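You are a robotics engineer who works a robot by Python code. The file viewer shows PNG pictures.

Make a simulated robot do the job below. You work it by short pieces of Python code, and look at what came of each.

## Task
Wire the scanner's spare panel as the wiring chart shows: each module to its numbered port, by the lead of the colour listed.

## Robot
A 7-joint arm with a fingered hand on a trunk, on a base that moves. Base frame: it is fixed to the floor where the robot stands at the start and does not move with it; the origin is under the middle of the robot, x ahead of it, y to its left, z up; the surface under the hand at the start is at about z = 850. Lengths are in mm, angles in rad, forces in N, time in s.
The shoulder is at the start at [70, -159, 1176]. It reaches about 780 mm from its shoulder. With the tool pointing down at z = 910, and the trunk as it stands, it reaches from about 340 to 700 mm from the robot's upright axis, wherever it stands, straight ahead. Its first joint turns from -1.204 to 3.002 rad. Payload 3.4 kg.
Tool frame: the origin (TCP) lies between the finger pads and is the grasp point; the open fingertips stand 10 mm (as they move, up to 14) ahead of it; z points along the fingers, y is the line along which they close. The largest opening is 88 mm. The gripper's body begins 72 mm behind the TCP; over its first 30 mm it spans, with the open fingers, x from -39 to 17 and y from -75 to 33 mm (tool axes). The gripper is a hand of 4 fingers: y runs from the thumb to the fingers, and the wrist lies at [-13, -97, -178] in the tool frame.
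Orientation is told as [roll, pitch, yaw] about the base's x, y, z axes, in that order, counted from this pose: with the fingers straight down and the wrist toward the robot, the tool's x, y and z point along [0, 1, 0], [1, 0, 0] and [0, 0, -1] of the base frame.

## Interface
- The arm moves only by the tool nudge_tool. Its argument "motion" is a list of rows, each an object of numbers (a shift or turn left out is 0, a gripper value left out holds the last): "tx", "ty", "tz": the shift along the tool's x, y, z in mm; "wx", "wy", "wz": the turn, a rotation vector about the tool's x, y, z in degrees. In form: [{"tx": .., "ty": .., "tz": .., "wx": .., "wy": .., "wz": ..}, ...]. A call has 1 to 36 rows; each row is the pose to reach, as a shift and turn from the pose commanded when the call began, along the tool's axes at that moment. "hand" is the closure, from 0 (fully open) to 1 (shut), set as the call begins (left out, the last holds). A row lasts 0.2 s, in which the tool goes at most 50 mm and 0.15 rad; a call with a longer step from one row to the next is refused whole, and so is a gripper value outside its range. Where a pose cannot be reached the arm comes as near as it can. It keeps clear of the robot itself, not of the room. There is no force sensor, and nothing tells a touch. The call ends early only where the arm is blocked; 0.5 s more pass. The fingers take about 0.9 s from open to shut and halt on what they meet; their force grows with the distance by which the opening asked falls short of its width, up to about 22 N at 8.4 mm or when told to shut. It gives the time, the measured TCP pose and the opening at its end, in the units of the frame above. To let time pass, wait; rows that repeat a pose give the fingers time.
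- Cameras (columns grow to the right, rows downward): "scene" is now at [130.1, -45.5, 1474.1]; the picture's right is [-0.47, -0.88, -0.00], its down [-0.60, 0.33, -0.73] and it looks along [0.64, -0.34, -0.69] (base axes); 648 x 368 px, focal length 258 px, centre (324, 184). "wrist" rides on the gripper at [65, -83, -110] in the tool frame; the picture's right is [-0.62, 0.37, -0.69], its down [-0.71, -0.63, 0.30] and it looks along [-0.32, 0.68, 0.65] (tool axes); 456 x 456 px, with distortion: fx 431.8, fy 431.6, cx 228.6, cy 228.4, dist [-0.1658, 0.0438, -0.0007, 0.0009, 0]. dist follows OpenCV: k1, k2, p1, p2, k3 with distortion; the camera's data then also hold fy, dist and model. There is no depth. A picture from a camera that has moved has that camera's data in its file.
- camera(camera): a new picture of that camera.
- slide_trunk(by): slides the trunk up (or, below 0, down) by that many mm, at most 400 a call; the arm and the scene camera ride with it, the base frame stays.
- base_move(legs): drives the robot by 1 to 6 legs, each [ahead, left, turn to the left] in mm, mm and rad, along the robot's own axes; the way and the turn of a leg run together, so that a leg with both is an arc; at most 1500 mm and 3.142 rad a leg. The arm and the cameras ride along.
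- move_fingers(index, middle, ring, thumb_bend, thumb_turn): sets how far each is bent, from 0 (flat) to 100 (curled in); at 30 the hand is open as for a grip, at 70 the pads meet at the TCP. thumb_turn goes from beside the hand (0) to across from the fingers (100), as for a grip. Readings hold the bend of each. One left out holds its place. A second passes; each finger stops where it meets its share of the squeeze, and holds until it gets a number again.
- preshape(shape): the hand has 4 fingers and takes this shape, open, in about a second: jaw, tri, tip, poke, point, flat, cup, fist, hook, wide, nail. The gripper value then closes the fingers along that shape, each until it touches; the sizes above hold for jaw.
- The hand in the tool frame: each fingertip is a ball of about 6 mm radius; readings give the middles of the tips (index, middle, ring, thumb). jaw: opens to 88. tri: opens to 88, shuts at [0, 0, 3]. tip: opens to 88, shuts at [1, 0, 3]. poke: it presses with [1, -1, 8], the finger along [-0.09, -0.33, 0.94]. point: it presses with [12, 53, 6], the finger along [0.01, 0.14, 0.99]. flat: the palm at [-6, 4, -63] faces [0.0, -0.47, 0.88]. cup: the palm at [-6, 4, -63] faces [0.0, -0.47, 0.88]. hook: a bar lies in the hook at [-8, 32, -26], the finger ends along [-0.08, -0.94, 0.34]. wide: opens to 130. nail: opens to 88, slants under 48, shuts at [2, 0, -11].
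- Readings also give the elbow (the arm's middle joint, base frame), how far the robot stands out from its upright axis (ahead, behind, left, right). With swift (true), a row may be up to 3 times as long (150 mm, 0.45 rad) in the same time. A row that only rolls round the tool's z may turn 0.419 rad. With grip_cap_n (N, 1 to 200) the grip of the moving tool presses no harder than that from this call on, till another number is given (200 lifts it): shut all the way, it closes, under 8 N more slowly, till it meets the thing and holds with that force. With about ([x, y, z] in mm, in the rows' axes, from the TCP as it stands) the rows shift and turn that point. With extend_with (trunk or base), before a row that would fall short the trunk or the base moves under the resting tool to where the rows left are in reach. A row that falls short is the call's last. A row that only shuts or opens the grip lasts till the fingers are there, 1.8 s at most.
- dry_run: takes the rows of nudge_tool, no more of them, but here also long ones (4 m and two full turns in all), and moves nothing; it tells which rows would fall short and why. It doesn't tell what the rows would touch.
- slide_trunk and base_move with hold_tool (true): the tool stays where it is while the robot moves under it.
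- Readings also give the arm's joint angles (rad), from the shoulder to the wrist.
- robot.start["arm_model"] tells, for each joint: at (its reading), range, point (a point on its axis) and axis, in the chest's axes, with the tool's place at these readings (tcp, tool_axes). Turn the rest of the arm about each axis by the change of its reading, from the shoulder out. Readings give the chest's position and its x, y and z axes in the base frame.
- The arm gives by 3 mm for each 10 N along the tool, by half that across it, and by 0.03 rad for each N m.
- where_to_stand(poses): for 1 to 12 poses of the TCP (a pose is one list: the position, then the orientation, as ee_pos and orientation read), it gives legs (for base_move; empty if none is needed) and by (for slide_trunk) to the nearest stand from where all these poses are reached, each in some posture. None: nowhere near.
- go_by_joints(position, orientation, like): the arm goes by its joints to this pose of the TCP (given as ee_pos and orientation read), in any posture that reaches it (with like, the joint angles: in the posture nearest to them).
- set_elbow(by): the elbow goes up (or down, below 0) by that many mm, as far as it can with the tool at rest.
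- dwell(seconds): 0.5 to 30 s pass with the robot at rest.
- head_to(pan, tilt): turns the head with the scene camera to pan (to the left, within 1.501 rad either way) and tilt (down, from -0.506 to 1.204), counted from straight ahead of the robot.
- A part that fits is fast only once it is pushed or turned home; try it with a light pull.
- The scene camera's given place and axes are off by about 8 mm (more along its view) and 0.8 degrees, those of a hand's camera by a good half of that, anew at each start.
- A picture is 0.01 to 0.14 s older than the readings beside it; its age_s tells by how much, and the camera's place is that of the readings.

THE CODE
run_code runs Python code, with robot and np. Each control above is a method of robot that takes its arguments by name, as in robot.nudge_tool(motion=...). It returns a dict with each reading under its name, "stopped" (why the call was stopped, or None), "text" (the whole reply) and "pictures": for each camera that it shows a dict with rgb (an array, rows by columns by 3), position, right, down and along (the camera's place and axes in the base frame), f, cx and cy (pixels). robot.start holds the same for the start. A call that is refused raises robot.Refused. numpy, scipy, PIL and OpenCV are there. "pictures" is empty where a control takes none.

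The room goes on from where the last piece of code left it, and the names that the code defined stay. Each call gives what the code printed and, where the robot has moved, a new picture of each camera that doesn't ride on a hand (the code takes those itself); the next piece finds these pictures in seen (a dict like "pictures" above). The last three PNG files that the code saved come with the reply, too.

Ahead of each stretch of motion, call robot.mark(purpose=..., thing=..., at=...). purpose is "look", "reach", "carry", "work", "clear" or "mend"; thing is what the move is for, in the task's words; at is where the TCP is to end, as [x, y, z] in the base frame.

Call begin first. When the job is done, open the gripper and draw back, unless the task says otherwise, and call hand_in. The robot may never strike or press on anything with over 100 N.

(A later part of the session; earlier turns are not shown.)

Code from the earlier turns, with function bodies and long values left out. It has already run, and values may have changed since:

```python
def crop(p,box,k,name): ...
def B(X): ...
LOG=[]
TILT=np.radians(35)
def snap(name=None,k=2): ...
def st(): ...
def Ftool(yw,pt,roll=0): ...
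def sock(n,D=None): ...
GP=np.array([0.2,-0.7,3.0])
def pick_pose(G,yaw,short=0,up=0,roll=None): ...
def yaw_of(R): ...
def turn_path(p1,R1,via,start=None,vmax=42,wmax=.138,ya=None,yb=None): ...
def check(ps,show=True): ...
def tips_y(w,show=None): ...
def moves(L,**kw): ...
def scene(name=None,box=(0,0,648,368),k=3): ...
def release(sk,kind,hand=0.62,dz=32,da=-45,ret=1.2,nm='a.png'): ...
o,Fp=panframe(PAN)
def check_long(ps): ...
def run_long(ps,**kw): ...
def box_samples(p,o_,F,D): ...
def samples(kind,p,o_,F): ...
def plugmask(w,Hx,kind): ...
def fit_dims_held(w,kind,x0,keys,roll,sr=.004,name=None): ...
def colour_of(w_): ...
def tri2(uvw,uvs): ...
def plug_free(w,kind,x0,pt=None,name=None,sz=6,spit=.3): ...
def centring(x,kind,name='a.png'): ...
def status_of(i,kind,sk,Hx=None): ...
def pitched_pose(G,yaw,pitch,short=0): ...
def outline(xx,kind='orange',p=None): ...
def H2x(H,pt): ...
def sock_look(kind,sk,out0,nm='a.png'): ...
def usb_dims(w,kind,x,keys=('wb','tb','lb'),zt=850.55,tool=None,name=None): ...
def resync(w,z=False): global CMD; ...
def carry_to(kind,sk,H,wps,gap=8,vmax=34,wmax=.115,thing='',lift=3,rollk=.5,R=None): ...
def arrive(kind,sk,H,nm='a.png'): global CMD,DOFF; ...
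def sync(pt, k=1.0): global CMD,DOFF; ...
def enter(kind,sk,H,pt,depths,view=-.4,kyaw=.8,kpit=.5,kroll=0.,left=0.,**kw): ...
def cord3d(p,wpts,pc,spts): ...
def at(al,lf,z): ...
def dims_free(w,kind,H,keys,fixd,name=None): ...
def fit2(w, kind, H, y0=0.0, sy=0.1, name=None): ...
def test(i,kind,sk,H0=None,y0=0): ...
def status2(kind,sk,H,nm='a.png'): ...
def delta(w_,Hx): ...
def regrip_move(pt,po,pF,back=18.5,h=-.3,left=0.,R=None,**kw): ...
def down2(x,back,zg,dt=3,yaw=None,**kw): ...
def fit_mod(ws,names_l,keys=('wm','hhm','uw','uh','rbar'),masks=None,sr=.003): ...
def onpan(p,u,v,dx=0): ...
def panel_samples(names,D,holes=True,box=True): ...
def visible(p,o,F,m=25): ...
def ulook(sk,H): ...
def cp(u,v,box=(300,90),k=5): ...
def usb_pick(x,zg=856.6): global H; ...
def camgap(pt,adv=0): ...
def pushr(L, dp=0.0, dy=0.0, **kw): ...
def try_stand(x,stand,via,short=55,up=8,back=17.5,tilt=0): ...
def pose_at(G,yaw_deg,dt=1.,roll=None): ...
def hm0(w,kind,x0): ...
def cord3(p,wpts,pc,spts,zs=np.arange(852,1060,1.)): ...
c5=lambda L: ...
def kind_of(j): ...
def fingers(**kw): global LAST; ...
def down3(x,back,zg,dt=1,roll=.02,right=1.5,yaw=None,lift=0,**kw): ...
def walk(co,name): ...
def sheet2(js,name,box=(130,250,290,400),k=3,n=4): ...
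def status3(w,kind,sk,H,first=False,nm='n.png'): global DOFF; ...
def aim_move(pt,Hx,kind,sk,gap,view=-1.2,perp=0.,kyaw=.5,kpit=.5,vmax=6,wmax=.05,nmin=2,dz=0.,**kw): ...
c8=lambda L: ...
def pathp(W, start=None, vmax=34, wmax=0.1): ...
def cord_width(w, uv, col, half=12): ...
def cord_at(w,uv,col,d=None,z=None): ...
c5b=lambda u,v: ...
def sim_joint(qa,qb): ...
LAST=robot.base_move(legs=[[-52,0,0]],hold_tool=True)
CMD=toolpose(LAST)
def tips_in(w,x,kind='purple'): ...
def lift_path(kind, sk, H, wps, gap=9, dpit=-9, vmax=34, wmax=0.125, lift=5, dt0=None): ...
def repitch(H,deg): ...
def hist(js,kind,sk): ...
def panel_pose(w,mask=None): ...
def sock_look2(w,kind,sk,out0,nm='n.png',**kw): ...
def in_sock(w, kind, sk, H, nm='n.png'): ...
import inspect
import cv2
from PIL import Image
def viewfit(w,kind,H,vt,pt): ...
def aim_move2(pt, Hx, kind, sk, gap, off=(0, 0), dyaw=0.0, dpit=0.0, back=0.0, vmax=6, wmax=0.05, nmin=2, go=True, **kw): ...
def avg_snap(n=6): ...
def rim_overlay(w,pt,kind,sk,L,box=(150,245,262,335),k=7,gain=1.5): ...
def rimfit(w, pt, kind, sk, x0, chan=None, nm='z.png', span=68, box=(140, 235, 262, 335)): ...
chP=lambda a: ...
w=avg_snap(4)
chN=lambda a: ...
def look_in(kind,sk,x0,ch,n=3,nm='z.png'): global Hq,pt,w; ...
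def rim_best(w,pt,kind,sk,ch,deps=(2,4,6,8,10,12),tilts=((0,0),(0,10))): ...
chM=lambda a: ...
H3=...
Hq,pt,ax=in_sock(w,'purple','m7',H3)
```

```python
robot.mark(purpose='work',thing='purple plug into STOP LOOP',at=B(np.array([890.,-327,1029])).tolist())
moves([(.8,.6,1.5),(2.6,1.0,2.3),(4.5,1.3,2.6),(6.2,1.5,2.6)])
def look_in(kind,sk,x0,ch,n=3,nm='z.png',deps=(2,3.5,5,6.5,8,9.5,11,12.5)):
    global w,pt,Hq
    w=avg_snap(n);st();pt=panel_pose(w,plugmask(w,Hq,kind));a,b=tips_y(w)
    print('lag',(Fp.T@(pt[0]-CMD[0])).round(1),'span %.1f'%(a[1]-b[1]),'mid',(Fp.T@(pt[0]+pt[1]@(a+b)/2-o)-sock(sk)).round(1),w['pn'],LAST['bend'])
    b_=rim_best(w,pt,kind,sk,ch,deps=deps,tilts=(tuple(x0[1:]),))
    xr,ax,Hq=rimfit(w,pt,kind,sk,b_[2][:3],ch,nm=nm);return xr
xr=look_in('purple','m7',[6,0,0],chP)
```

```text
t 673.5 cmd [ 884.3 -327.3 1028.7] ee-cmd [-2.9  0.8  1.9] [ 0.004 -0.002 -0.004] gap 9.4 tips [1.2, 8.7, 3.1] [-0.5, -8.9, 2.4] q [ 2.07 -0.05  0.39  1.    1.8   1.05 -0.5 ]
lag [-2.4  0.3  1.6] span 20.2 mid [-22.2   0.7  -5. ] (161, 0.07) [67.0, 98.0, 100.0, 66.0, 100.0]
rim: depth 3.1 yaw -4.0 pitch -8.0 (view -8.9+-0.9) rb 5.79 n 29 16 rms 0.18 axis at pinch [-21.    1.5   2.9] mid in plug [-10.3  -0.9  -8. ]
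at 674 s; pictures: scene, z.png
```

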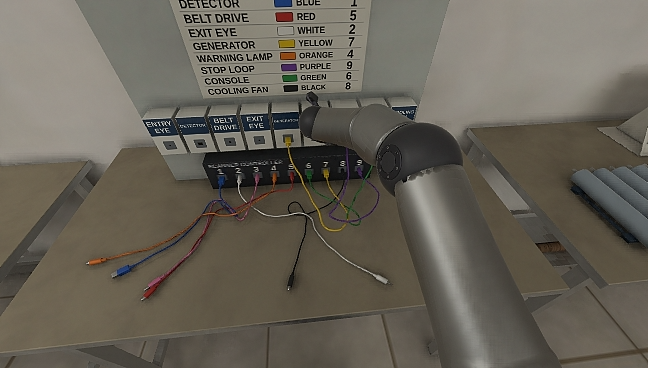

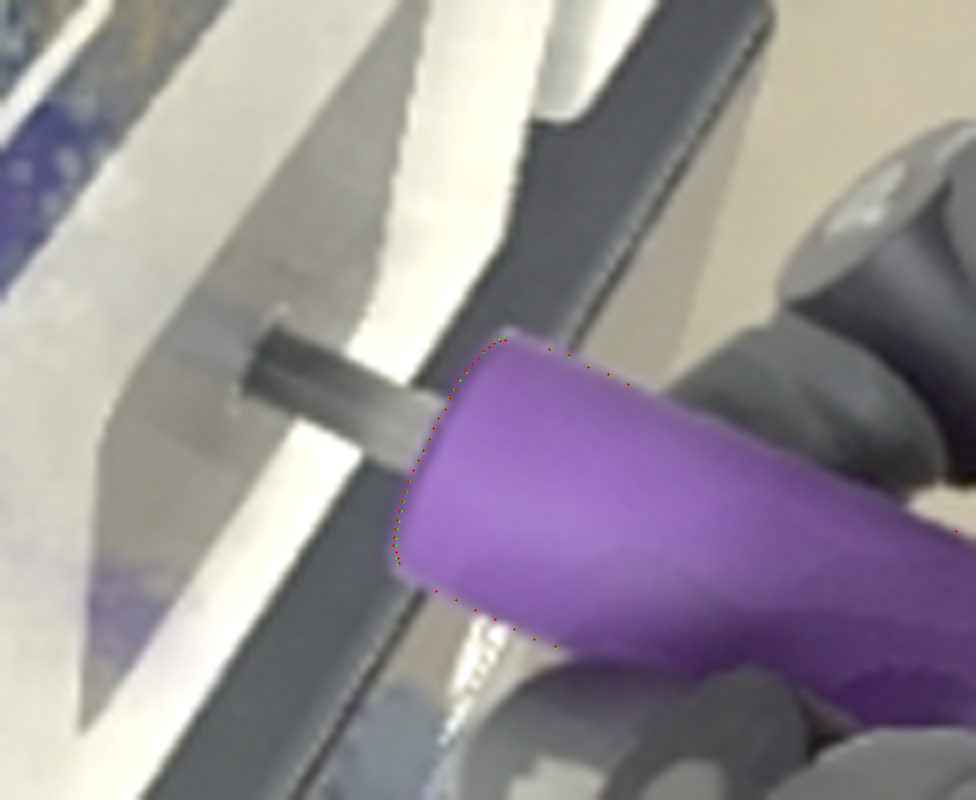

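```python
robot.mark(purpose='mend',thing='grip on purple plug',at=B(np.array([875.,-329,1022])).tolist())
moves([(0,-.7,-2.5),(0,-1.3,-5),(-1,-1.6,-6.5),(-4,-1.8,-7),(-7,-1.9,-7.2),(-9.6,-2,-7.4)])
xr=look_in('purple','m7',[3,1,7],chP,deps=(2,3.5,5))
```

```text
t 675.3 cmd [ 874.7 -329.3 1021.3] ee-cmd [-2.9 -0.2  0.3] [ 0.001 -0.001 -0.005] gap 7.0 tips [1.2, 8.7, 3.1] [0.1, -10.4, 2.8] q [ 2.1  -0.04  0.38  1.09  1.78  1.03 -0.43]
lag [-1.9 -0.6  0.6] span 20.1 mid [-31.1  -1.9 -13.4] (189, 0.07) [67.0, 94.0, 96.0, 67.0, 100.0]
rim: depth 3.2 yaw 2.2 pitch 6.2 (view 6.4+-0.7) rb 5.83 n 29 38 rms 0.19 axis at pinch [-32.2  -1.   -3.6] mid in plug [-21.6  -0.9  -9.8]
at 675 s; pictures: scene, z.png
```

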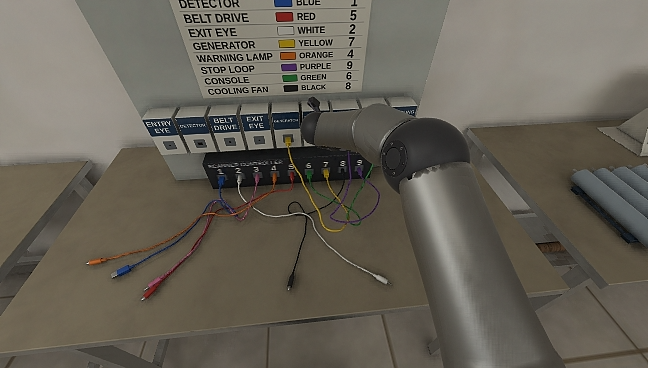

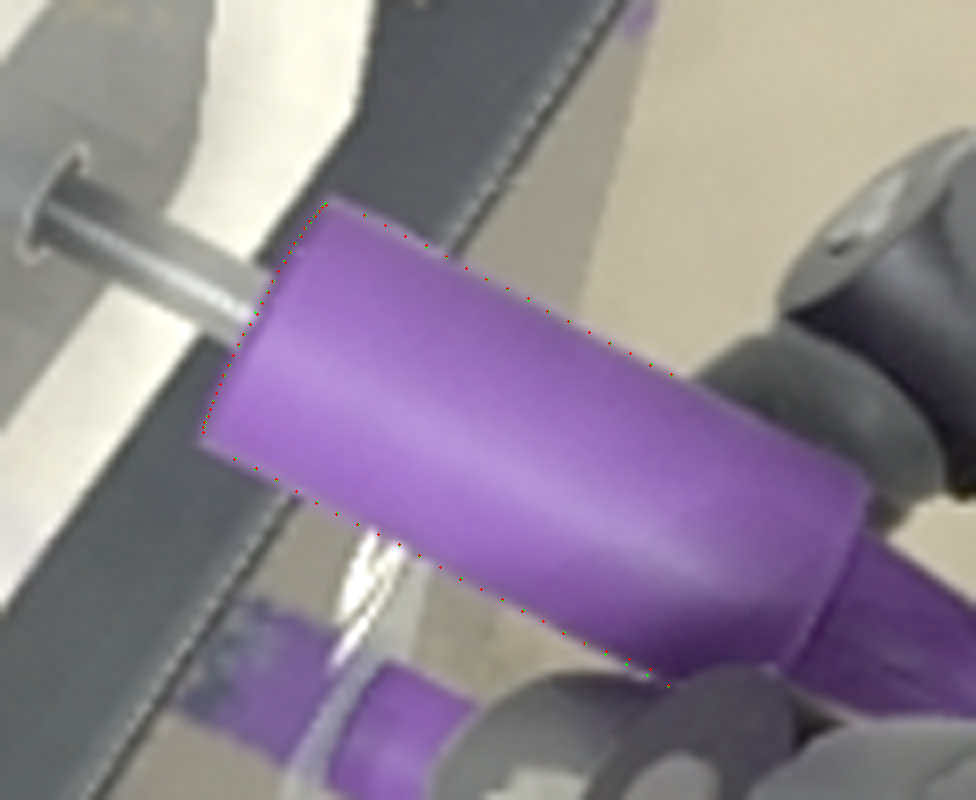

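```python
moves([(0,0,.5),(.2,0,3.5),(.4,0,6.2),(.5,0,7.6)],hand=0.85)
xr=look_in('purple','m7',[3,1,7],chP,deps=(2,3.5,5))
```

```text
t 676.9 cmd [ 875.2 -329.3 1028.9] ee-cmd [-1.4 -0.9  0.8] [ 0.004 -0.001 -0.004] gap 13.4 tips [0.1, 11.7, 3.0] [-0.2, -12.9, 3.3] q [ 2.11 -0.03  0.39  1.08  1.79  1.04 -0.45]
lag [-1.3 -0.5  0.5] span 26.3 mid [-30.1  -1.4  -5.9] (170, 0.07) [64.0, 93.0, 95.0, 65.0, 100.0]
rim: depth 2.9 yaw 0.8 pitch 8.3 (view 7.5+-0.7) rb 5.83 n 29 30 rms 0.13 axis at pinch [-30.3  -0.2  -4.6] mid in plug [-19.6  -1.1  -1.4]
at 677 s; pictures: scene, z.png
```

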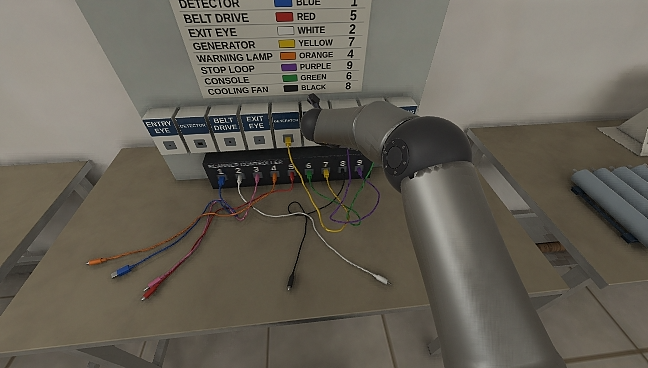

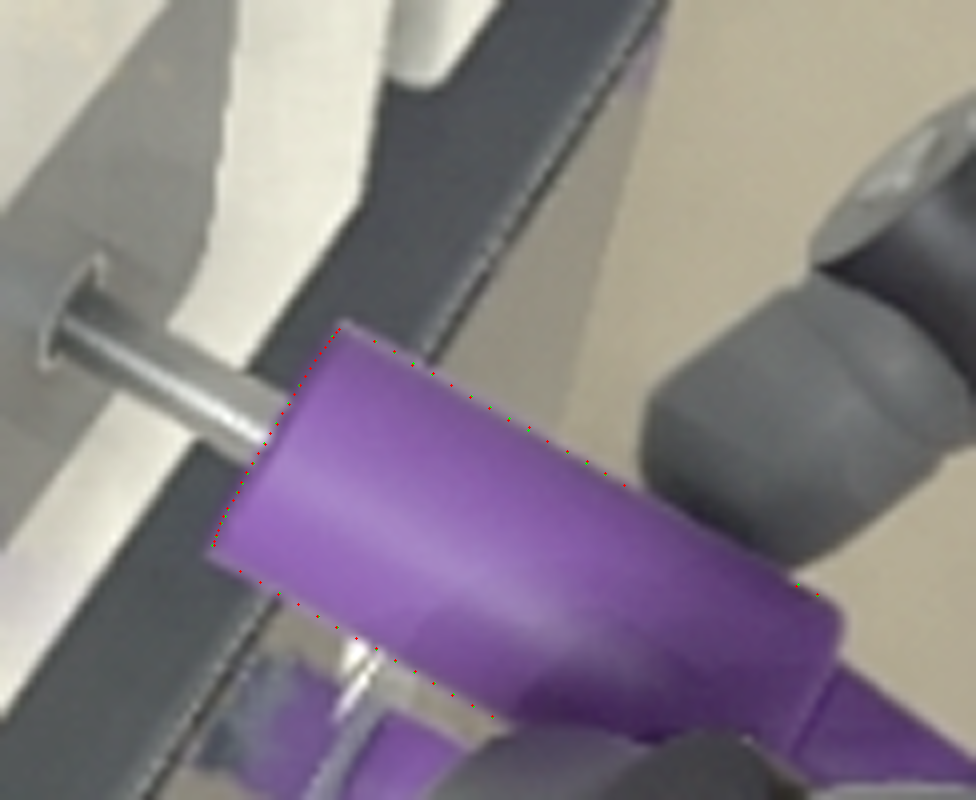

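```python
moves([(0,0,-.7),(0,0,-.7)],hand=0.945)
xr=look_in('purple','m7',[3,1,7],chP,deps=(2,3.5,5))
```

```text
t 678.2 cmd [ 875.2 -329.3 1028.2] ee-cmd [-2.4 -4.3  2.5] [ 0.003 -0.003 -0.011] gap 10.3 tips [10.4, 8.0, 3.4] [1.6, -7.6, 1.8] q [ 2.1  -0.03  0.39  1.08  1.79  1.04 -0.45]
lag [-1.9 -0.6  1.2] span 23.3 mid [-24.8  -4.5  -5.7] (155, 0.29) [67.0, 98.0, 99.0, 67.0, 100.0]
rim: depth 2.8 yaw 8.0 pitch 16.4 (view 18.2+-1.6) rb 5.87 n 23 25 rms 0.49 axis at pinch [-24.5  -3.1  -7.5] mid in plug [-14.6  -1.4   1.8]
at 679 s; pictures: scene, z.png
```

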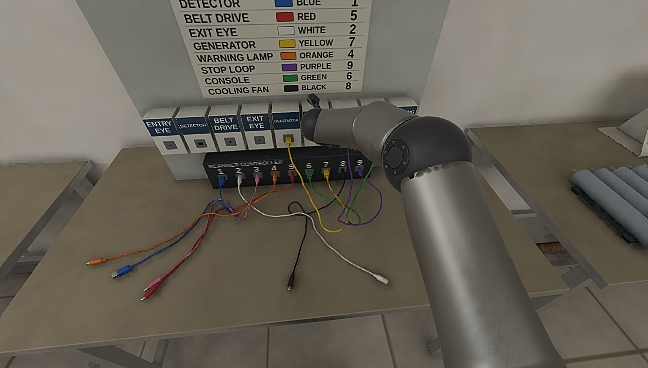

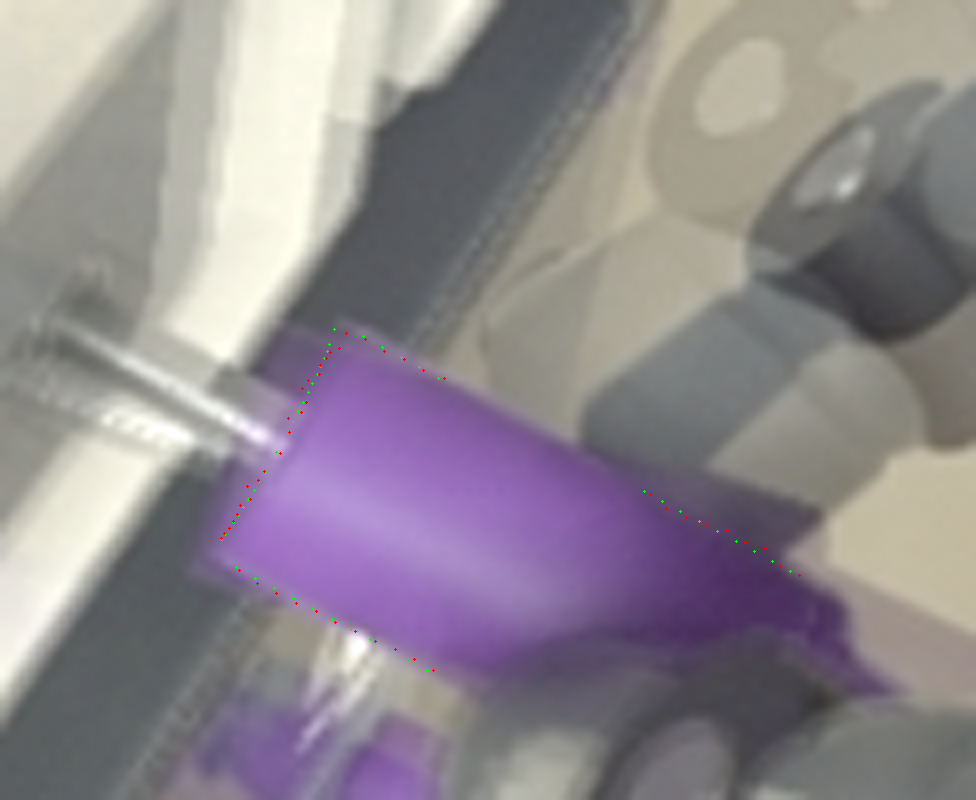

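```python
w=snap('w.png')
crop(w,(120,215,300,370),6,'z.png')
```

```text
at 679 s; pictures: w.png, z.png
```

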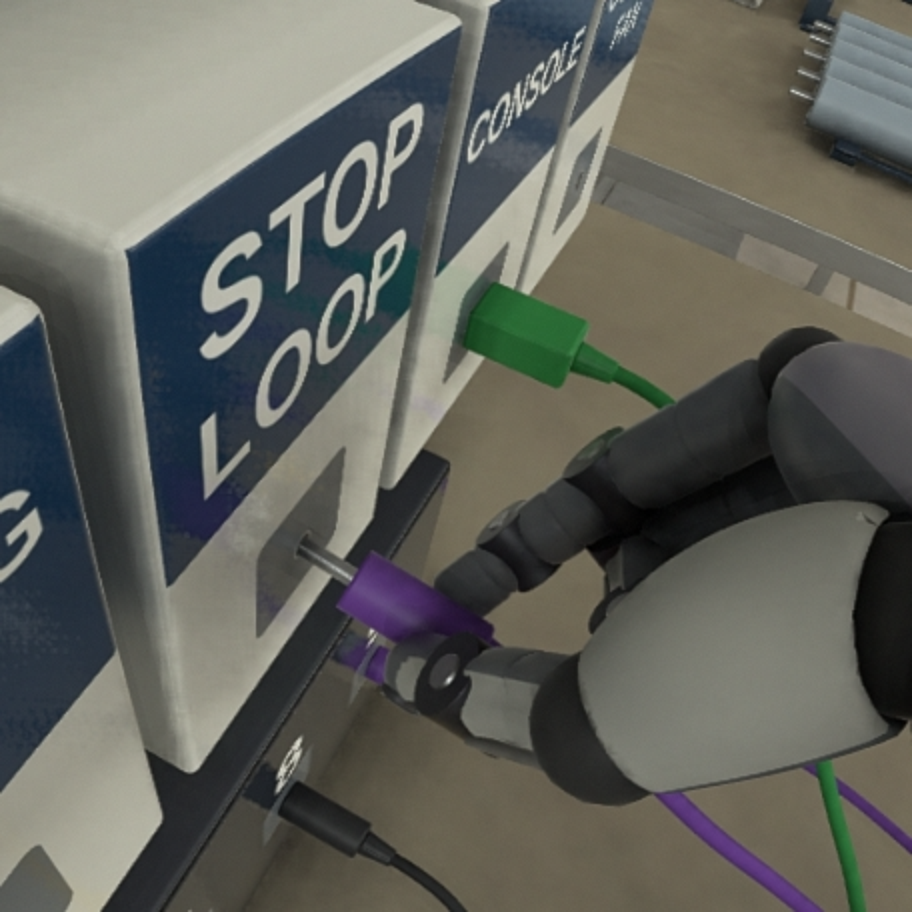

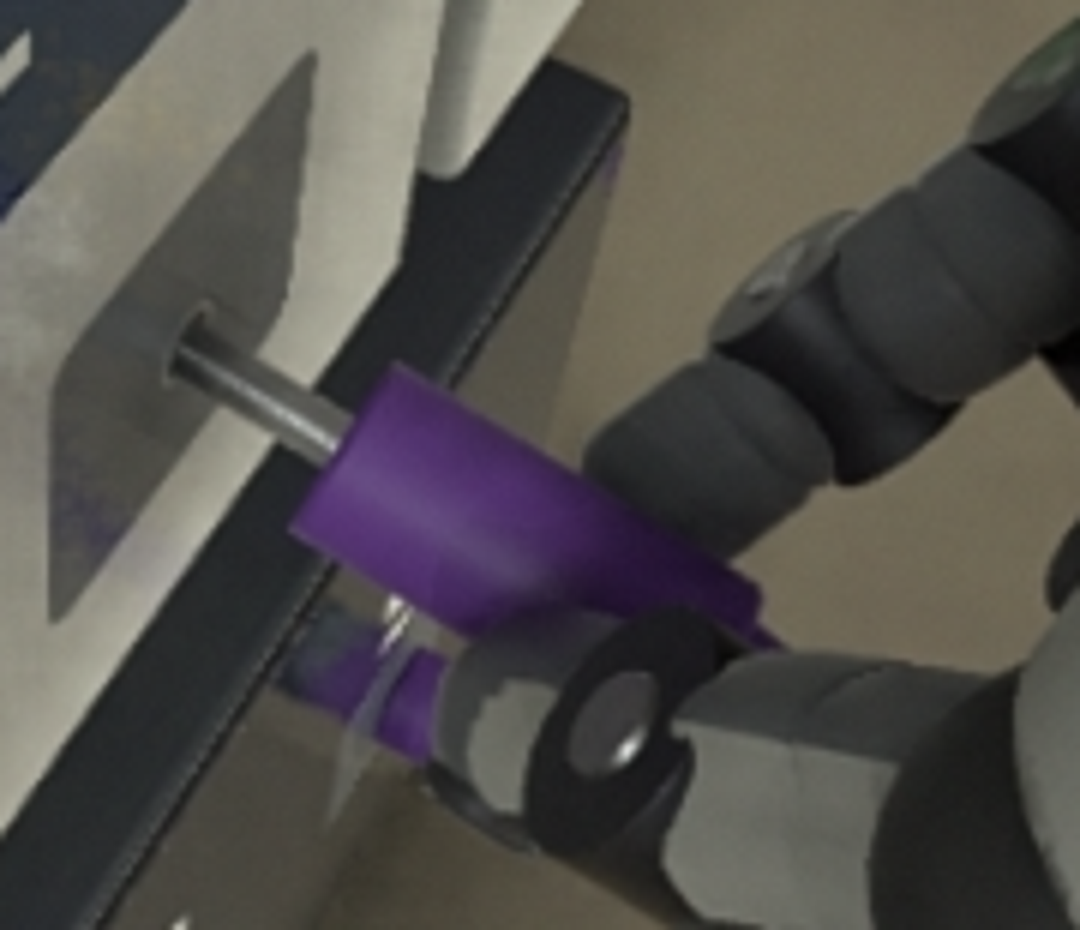

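```python
r_=robot.camera(camera='wrist');print({k:v for k,v in r_.items() if k not in('pictures',)})
```

```text
{'stopped': None, 'text': 'taken', 'taken': ''}
at 679 s; pictures: none, as the robot has not moved
```

```python
LAST=dict(LAST);LAST['fingertips']=[[1,9,3.5],LAST['fingertips'][1],LAST['fingertips'][2],[0,-9.8,3]]
LAST['ee_pos']=(CMD[0]+Fp@[-1.5,-.6,.8]).tolist()
xr=look_in('purple','m7',[3,1,7],chP,deps=(2,3.5,5))
tiles=[]
for q in (LOG[240],LOG[342],w):
    t=cv2.resize(np.clip((q['rgb'][270:385,180:285]/255.)**.55*255*1.4,0,255).astype(np.uint8),None,fx=5,fy=5,interpolation=cv2.INTER_CUBIC).copy()
    for g_ in range(0,560,50):
        t[g_:g_+1,::5]=(0,255,0);t[::5,g_:g_+1]=(0,255,0)
    tiles.append(t)
Image.fromarray(np.hstack(tiles)).save('n.png')
```

```text
t 678.2 cmd [ 875.2 -329.3 1028.2] ee-cmd [-1.5 -0.6  0.8] [ 0.003 -0.003 -0.011] gap 10.3 tips [1, 9, 3.5] [0, -9.8, 3] q [ 2.1  -0.03  0.39  1.08  1.79  1.04 -0.45]
lag [-1.1  0.5  1.1] span 20.2 mid [-29.5  -1.3  -6. ] (169, 0.07) [67.0, 98.0, 99.0, 67.0, 100.0]
rim: depth 2.6 yaw 0.4 pitch 10.8 (view 9.4+-0.8) rb 5.82 n 29 25 rms 0.15 axis at pinch [-29.6  -0.   -5.7] mid in plug [-18.7  -1.3  -0.3]
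at 679 s; pictures: z.png, n.png
```

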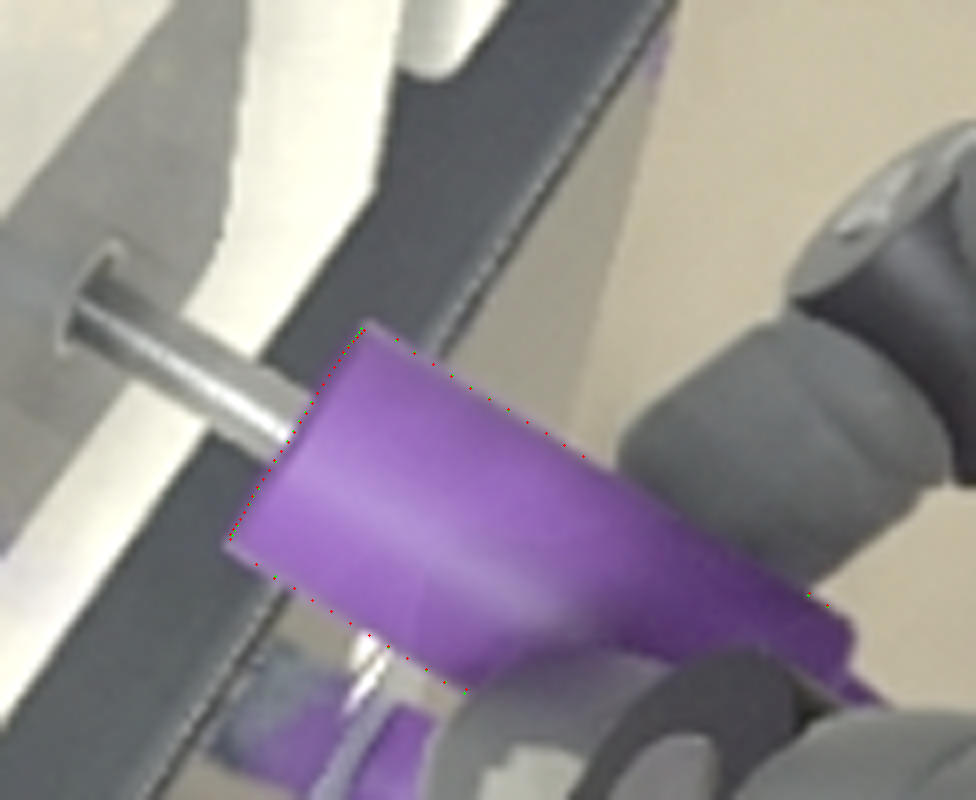

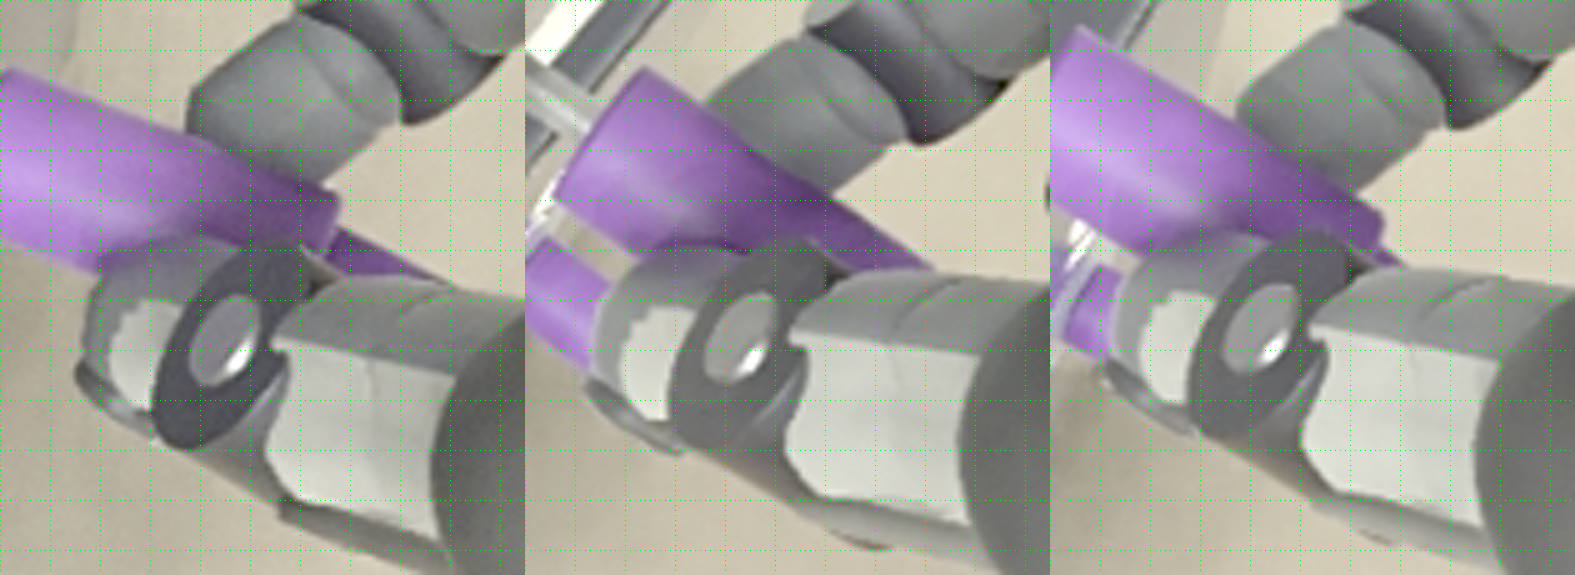

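```python
robot.mark(purpose='work',thing='purple plug into STOP LOOP',at=B(np.array([892.,-327,1034])).tolist())
moves([(.1,.1,2.0),(.3,.2,4.0),(.6,.3,5.4)])
xr=look_in('purple','m7',[3,0,1],chP,n=1,deps=(2,3.5,5))
```

```text
t 680.5 cmd [ 875.8 -329.  1033.6] ee-cmd [-1.3  0.7  1.3] [ 0.002 -0.002 -0.002] gap 9.5 tips [1.6, 9.2, 2.6] [1.1, -9.4, 1.9] q [ 2.11 -0.03  0.39  1.07  1.79  1.04 -0.46]
lag [-1.6  0.5  0.6] span 20.1 mid [-29.5  -1.1  -1.1] (169, 0.08) [67.0, 100.0, 100.0, 67.0, 100.0]
rim: depth 2.8 yaw 0.0 pitch 2.9 (view 2.5+-0.7) rb 5.83 n 29 24 rms 0.13 axis at pinch [-29.5  -0.1  -1.5] mid in plug [-18.4  -1.1   0.3]
at 680 s; pictures: scene, z.png
```

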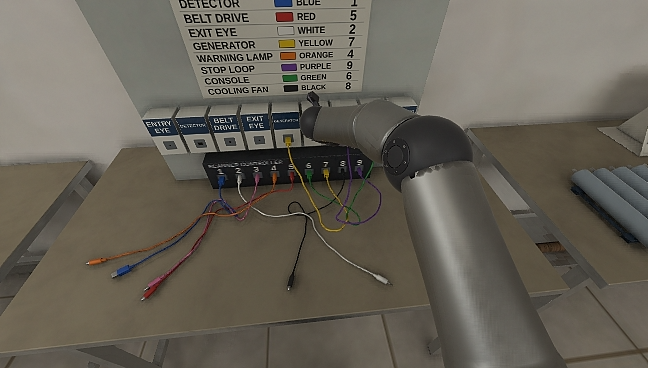

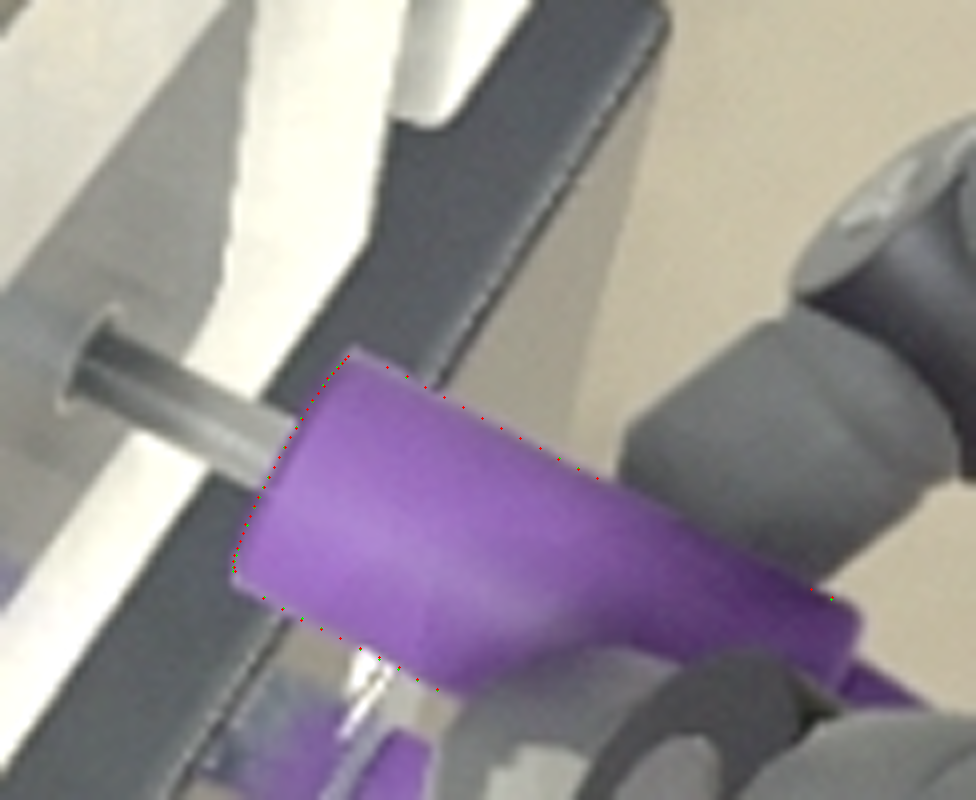

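```python
moves([(1.2,.2,.9),(3.5,.5,1.2),(6,.8,1.2)])
xr=look_in('purple','m7',[6,0,0],chP,n=1,deps=(3,4.5,6,7.5))
```

```text
t 681.5 cmd [ 881.8 -328.2 1034.8] ee-cmd [-4.7 -0.9  0.3] [ 0.003 -0.    -0.004] gap 9.5 tips [2.2, 9.0, 2.9] [1.1, -9.4, 1.9] q [ 2.09 -0.04  0.4   1.02  1.8   1.06 -0.49]
lag [-3.1 -0.6  0.5] span 20.7 mid [-24.3  -1.9  -0.1] (165, 0.07) [67.0, 100.0, 100.0, 67.0, 100.0]
rim: depth 6.9 yaw -0.9 pitch -2.5 (view -2.6+-0.8) rb 5.83 n 29 24 rms 0.14 axis at pinch [-24.2   0.2   1.1] mid in plug [-17.1  -2.2  -1.2]
at 681 s; pictures: scene, z.png
```

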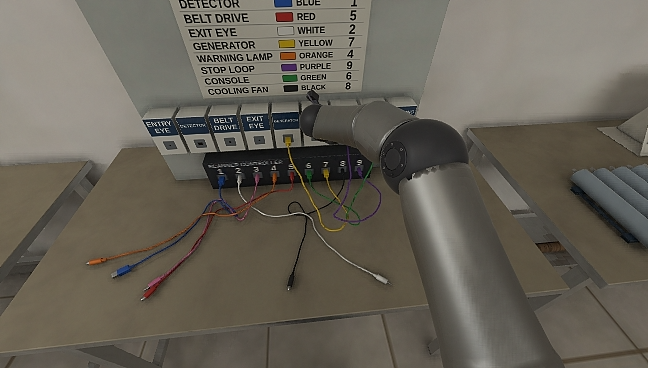

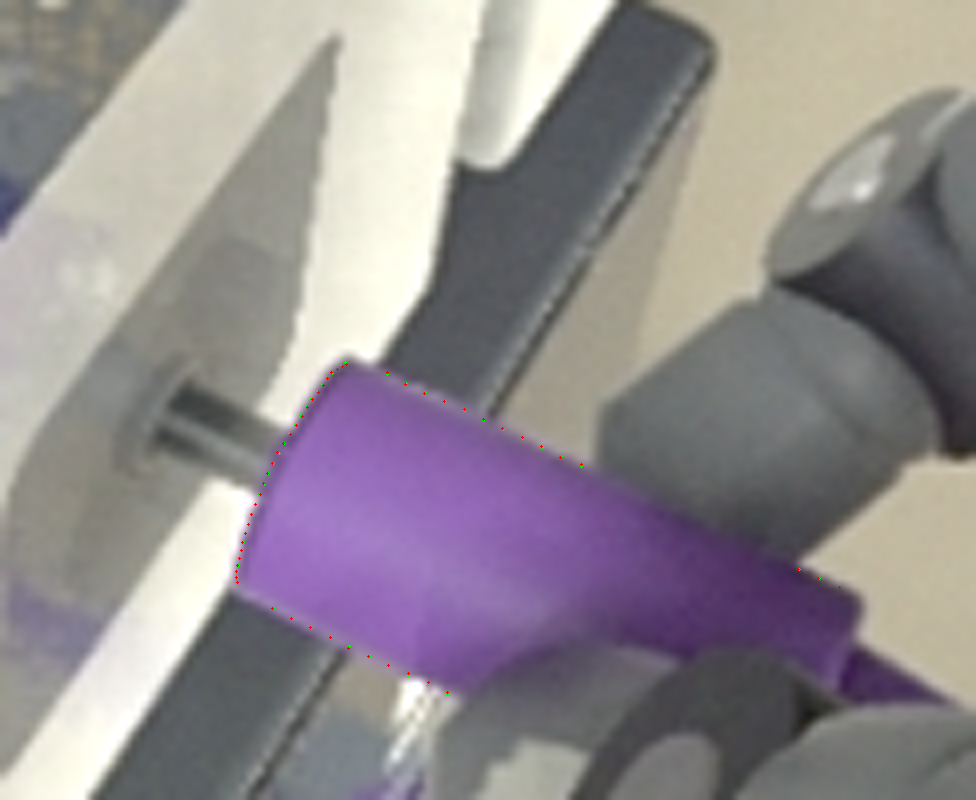

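```python
moves([(4,1.2,-.2),(8,2.2,-.5),(11.5,2.9,-.7)])
xr=look_in('purple','m7',[12,0,0],chP,n=1,deps=(9,10.5,12,13.5))
```

```text
t 682.6 cmd [ 893.3 -325.3 1034.1] ee-cmd [-5.6 -1.8  4.4] [ 0.    -0.006 -0.01 ] gap 8.9 tips [2.0, 7.1, 1.8] [2.8, -4.0, 0.7] q [ 2.04 -0.05  0.41  0.92  1.81  1.08 -0.55]
lag [-4.5 -2.3  5.4] span 13.7 mid [-13.7  -2.4   4.2] (161, 0.09) [70.0, 100.0, 100.0, 67.0, 100.0]
rim: depth 14405727.1 yaw -59.9 pitch -61.7 (view -84.2+-0.3) rb 5.85 n 3 0 rms 0.10 axis at pinch [-1.4  2.4  5.2] mid in plug [-14405719.1       -13.         -2.2]
at 683 s; pictures: scene, z.png
```

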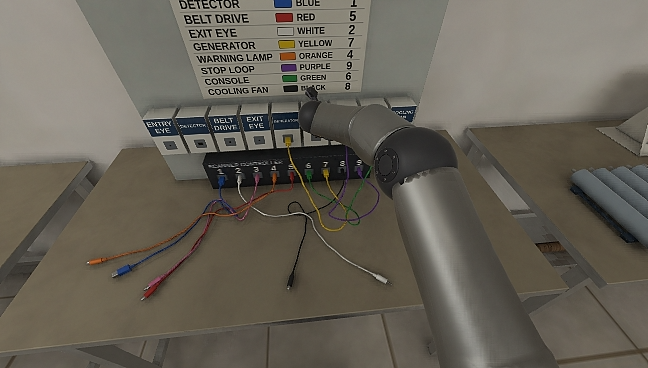

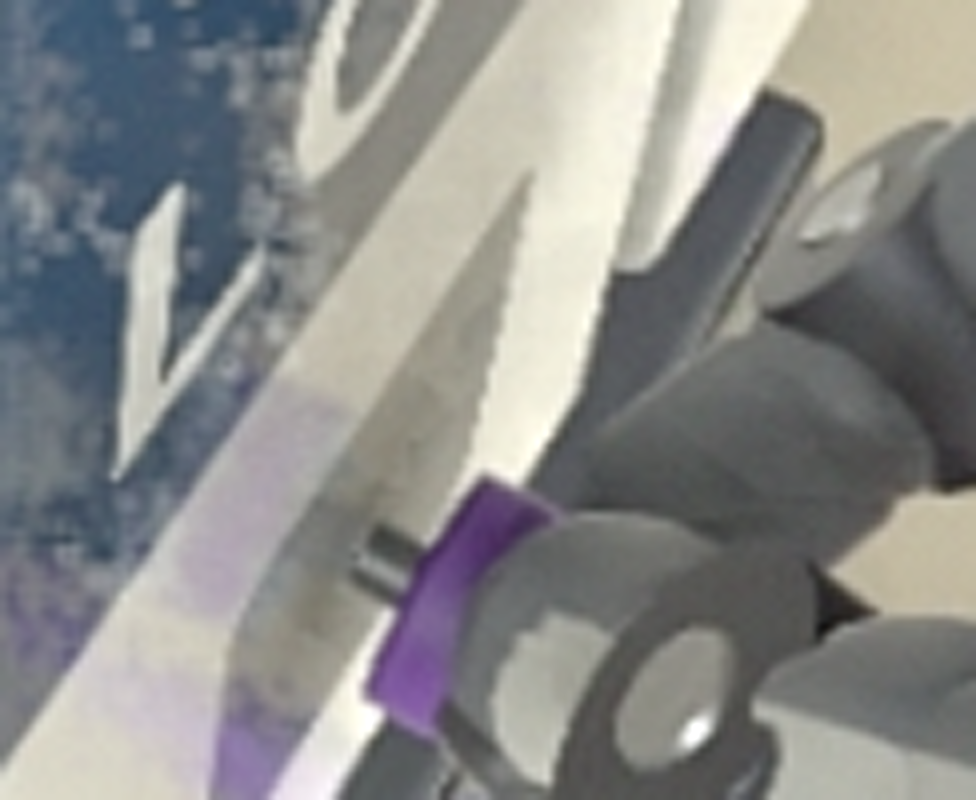

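```python
robot.mark(purpose='mend',thing='grip on purple plug',at=B(np.array([882.3,-328.5,1031.7])).tolist())
Hq=np.r_[GP+Ftool(0,TILT)@[14,0,-3],0,TILT]
moves([(-3,-.8,0),(-6,-1.8,0),(-9,-2.8,-1),(-11,-3.2,-2.4)],hand=0.85)
xr=look_in('purple','m7',[11,0,1],chP,n=1,deps=(9,10.5,12))
```

```text
t 683.9 cmd [ 882.3 -328.5 1031.7] ee-cmd [-1.6 -0.5  1.3] [ 0.002 -0.003 -0.003] gap 12.4 tips [0.0, 13.4, 4.4] [0.2, -13.8, 2.9] q [ 2.08 -0.04  0.4   1.02  1.79  1.05 -0.49]
lag [-1.7 -0.6  1.4] span 27.6 mid [-23.4  -0.4  -2.2] (169, 0.08) [62.0, 93.0, 95.0, 64.0, 100.0]
rim: depth 10.1 yaw -2.2 pitch -0.1 (view -1.2+-0.8) rb 5.81 n 29 33 rms 0.14 axis at pinch [-23.4   1.1  -0.1] mid in plug [-19.5  -1.5  -2.1]
at 684 s; pictures: scene, z.png
```

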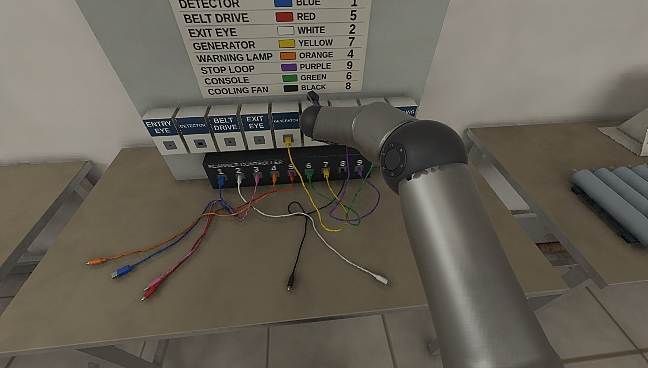

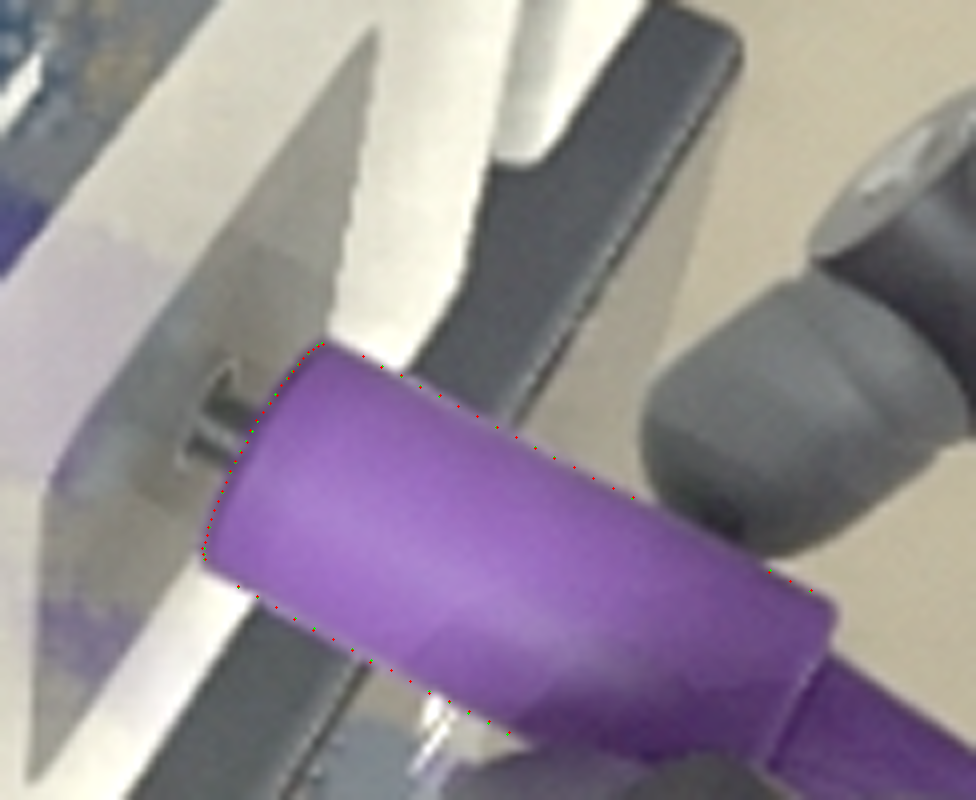

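```python
robot.mark(purpose='work',thing='purple plug into STOP LOOP',at=B(np.array([893,-326,1029.])).tolist())
moves([(0,0,-.7),(0,0,-.7)],hand=0.945);st()
moves([(3.5,.9,-.7),(7,1.8,-1.4),(10.5,2.6,-1.9)])
w=snap();st();pt=panel_pose(w,plugmask(w,Hq,'purple'));a,b=tips_y(w)
print('lag',(Fp.T@(pt[0]-CMD[0])).round(1),'span %.1f'%(a[1]-b[1]),'mid',(Fp.T@(pt[0]+pt[1]@(a+b)/2-o)-sock('m7')).round(1))
crop(w,(120,215,300,370),6,'z.png')
```

```text
t 685.4 cmd [ 882.3 -328.5 1031. ] ee-cmd [-3.5 -1.   1.4] [ 0.002 -0.001 -0.005] gap 9.4 tips [3.7, 9.1, 2.8] [1.2, -9.3, 2.3] q [ 2.08 -0.04  0.4   1.02  1.79  1.05 -0.49]
t 686.6 cmd [ 892.8 -325.9 1029.1] ee-cmd [-6.8 -2.4  1.6] [ 0.001 -0.001 -0.009] gap 9.5 tips [0.8, 9.1, 2.4] [-0.4, -8.7, 1.7] q [ 2.04 -0.05  0.41  0.94  1.8   1.07 -0.52]
lag [-5.  -2.2  0.2] span 21.1 mid [-16.2  -0.2  -6. ]
at 687 s; pictures: scene, z.png
```

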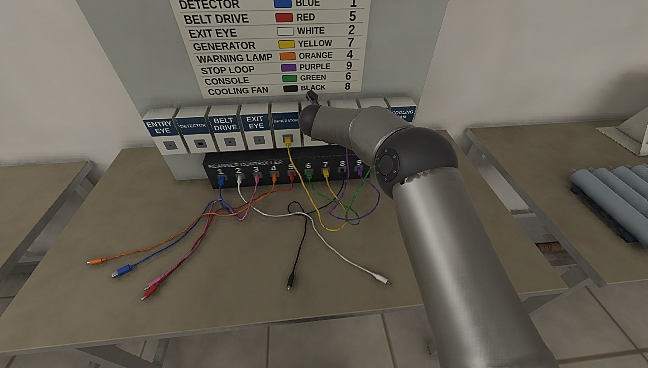

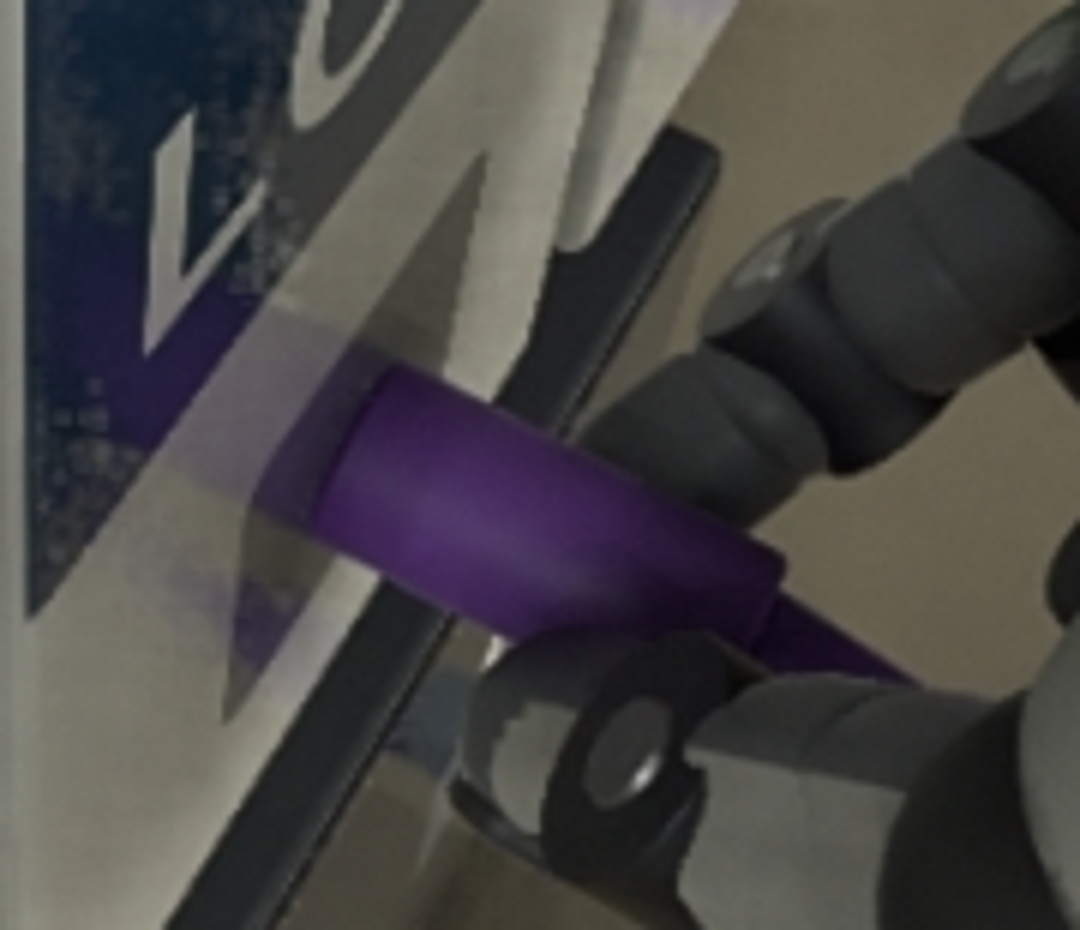

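```python
moves([(-3,-1,.5),(-6,-2,1),(-8.5,-2.8,1.4)])
w=snap();st();pt=panel_pose(w,plugmask(w,Hq,'purple'));a,b=tips_y(w)
print('lag',(Fp.T@(pt[0]-CMD[0])).round(1),'span %.1f'%(a[1]-b[1]),'mid',(Fp.T@(pt[0]+pt[1]@(a+b)/2-o)-sock('m7')).round(1))
crop(w,(120,215,300,370),5,'z.png')
```

```text
t 687.8 cmd [ 884.3 -328.7 1030.5] ee-cmd [-0.5  0.8  2.3] [ 0.002 -0.003 -0.004] gap 9.5 tips [0.8, 9.1, 2.4] [1.0, -8.0, 1.5] q [ 2.06 -0.04  0.41  0.99  1.79  1.06 -0.5 ]
lag [-0.7  0.4  1.2] span 20.4 mid [-19.7  -0.9  -3.6]
at 688 s; pictures: scene, z.png
```

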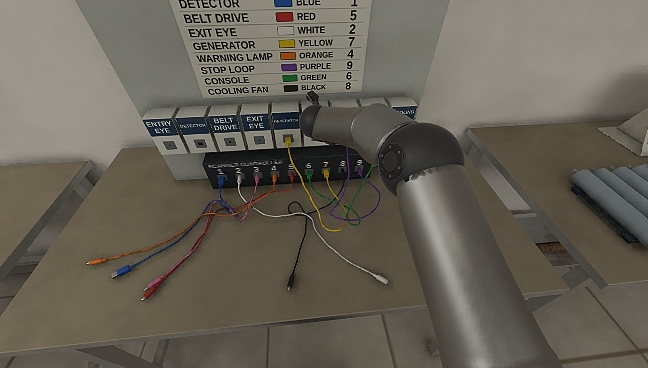

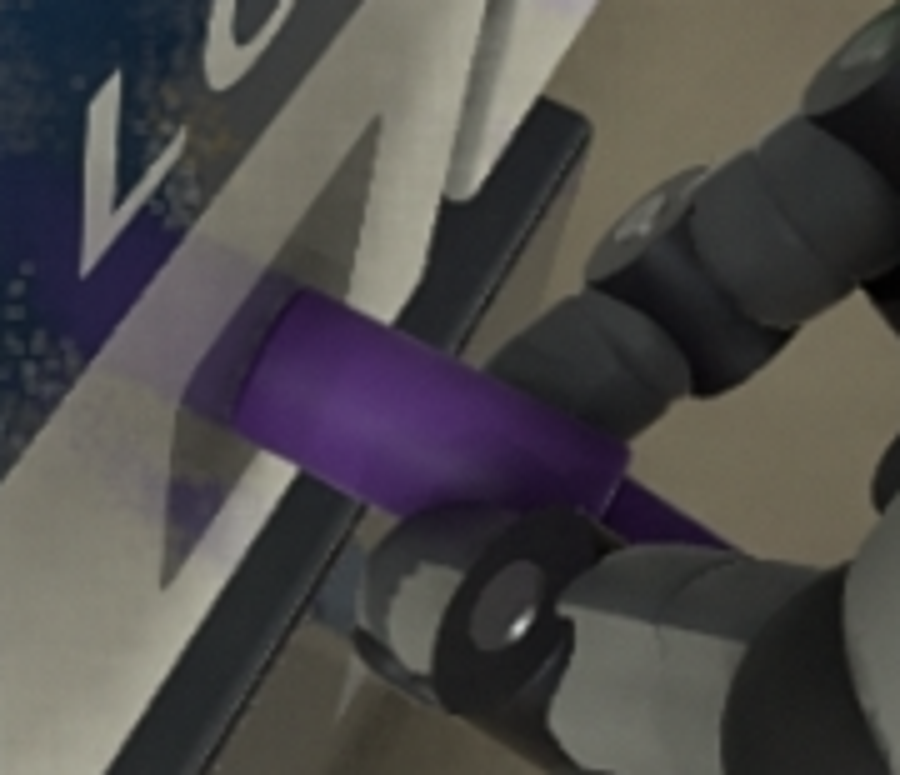

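```python
w,pt=release('m7','purple',hand=0.72,ret=0.)
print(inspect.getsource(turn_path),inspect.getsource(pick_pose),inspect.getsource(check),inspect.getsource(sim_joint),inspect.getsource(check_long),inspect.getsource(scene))
```

```text
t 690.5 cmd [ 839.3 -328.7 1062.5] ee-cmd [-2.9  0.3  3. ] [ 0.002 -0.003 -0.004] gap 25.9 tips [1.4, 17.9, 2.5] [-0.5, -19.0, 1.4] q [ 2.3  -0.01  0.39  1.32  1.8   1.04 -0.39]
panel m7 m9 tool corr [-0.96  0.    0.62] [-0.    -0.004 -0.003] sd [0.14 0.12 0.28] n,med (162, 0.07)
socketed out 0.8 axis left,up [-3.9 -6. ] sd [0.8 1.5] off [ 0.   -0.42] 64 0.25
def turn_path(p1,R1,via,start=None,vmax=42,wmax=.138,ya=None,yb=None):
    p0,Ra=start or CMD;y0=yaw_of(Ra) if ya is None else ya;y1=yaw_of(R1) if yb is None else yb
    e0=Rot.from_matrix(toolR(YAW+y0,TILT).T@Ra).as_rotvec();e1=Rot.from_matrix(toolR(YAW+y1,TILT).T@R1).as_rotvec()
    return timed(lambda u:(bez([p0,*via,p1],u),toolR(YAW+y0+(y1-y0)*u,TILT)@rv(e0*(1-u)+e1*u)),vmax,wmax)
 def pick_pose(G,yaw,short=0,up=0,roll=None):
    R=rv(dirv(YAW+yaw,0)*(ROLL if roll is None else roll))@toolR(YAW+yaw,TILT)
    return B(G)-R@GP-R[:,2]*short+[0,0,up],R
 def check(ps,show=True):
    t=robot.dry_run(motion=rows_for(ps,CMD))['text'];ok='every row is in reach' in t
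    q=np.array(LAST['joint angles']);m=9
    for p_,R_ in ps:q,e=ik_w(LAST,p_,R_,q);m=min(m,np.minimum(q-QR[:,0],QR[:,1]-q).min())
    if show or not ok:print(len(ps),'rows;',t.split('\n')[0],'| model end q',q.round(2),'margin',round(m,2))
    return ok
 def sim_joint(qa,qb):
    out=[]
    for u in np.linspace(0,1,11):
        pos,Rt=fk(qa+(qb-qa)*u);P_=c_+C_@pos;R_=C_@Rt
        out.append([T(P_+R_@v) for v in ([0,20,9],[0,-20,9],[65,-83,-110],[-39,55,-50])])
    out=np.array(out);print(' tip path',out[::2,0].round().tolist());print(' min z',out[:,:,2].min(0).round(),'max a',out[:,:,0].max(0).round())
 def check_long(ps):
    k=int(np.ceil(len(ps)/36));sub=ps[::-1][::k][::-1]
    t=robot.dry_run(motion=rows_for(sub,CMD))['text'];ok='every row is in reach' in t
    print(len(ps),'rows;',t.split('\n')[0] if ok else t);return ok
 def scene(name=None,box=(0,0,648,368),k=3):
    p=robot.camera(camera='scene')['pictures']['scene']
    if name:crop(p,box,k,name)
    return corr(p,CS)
at 691 s; pictures: scene, a.png
```

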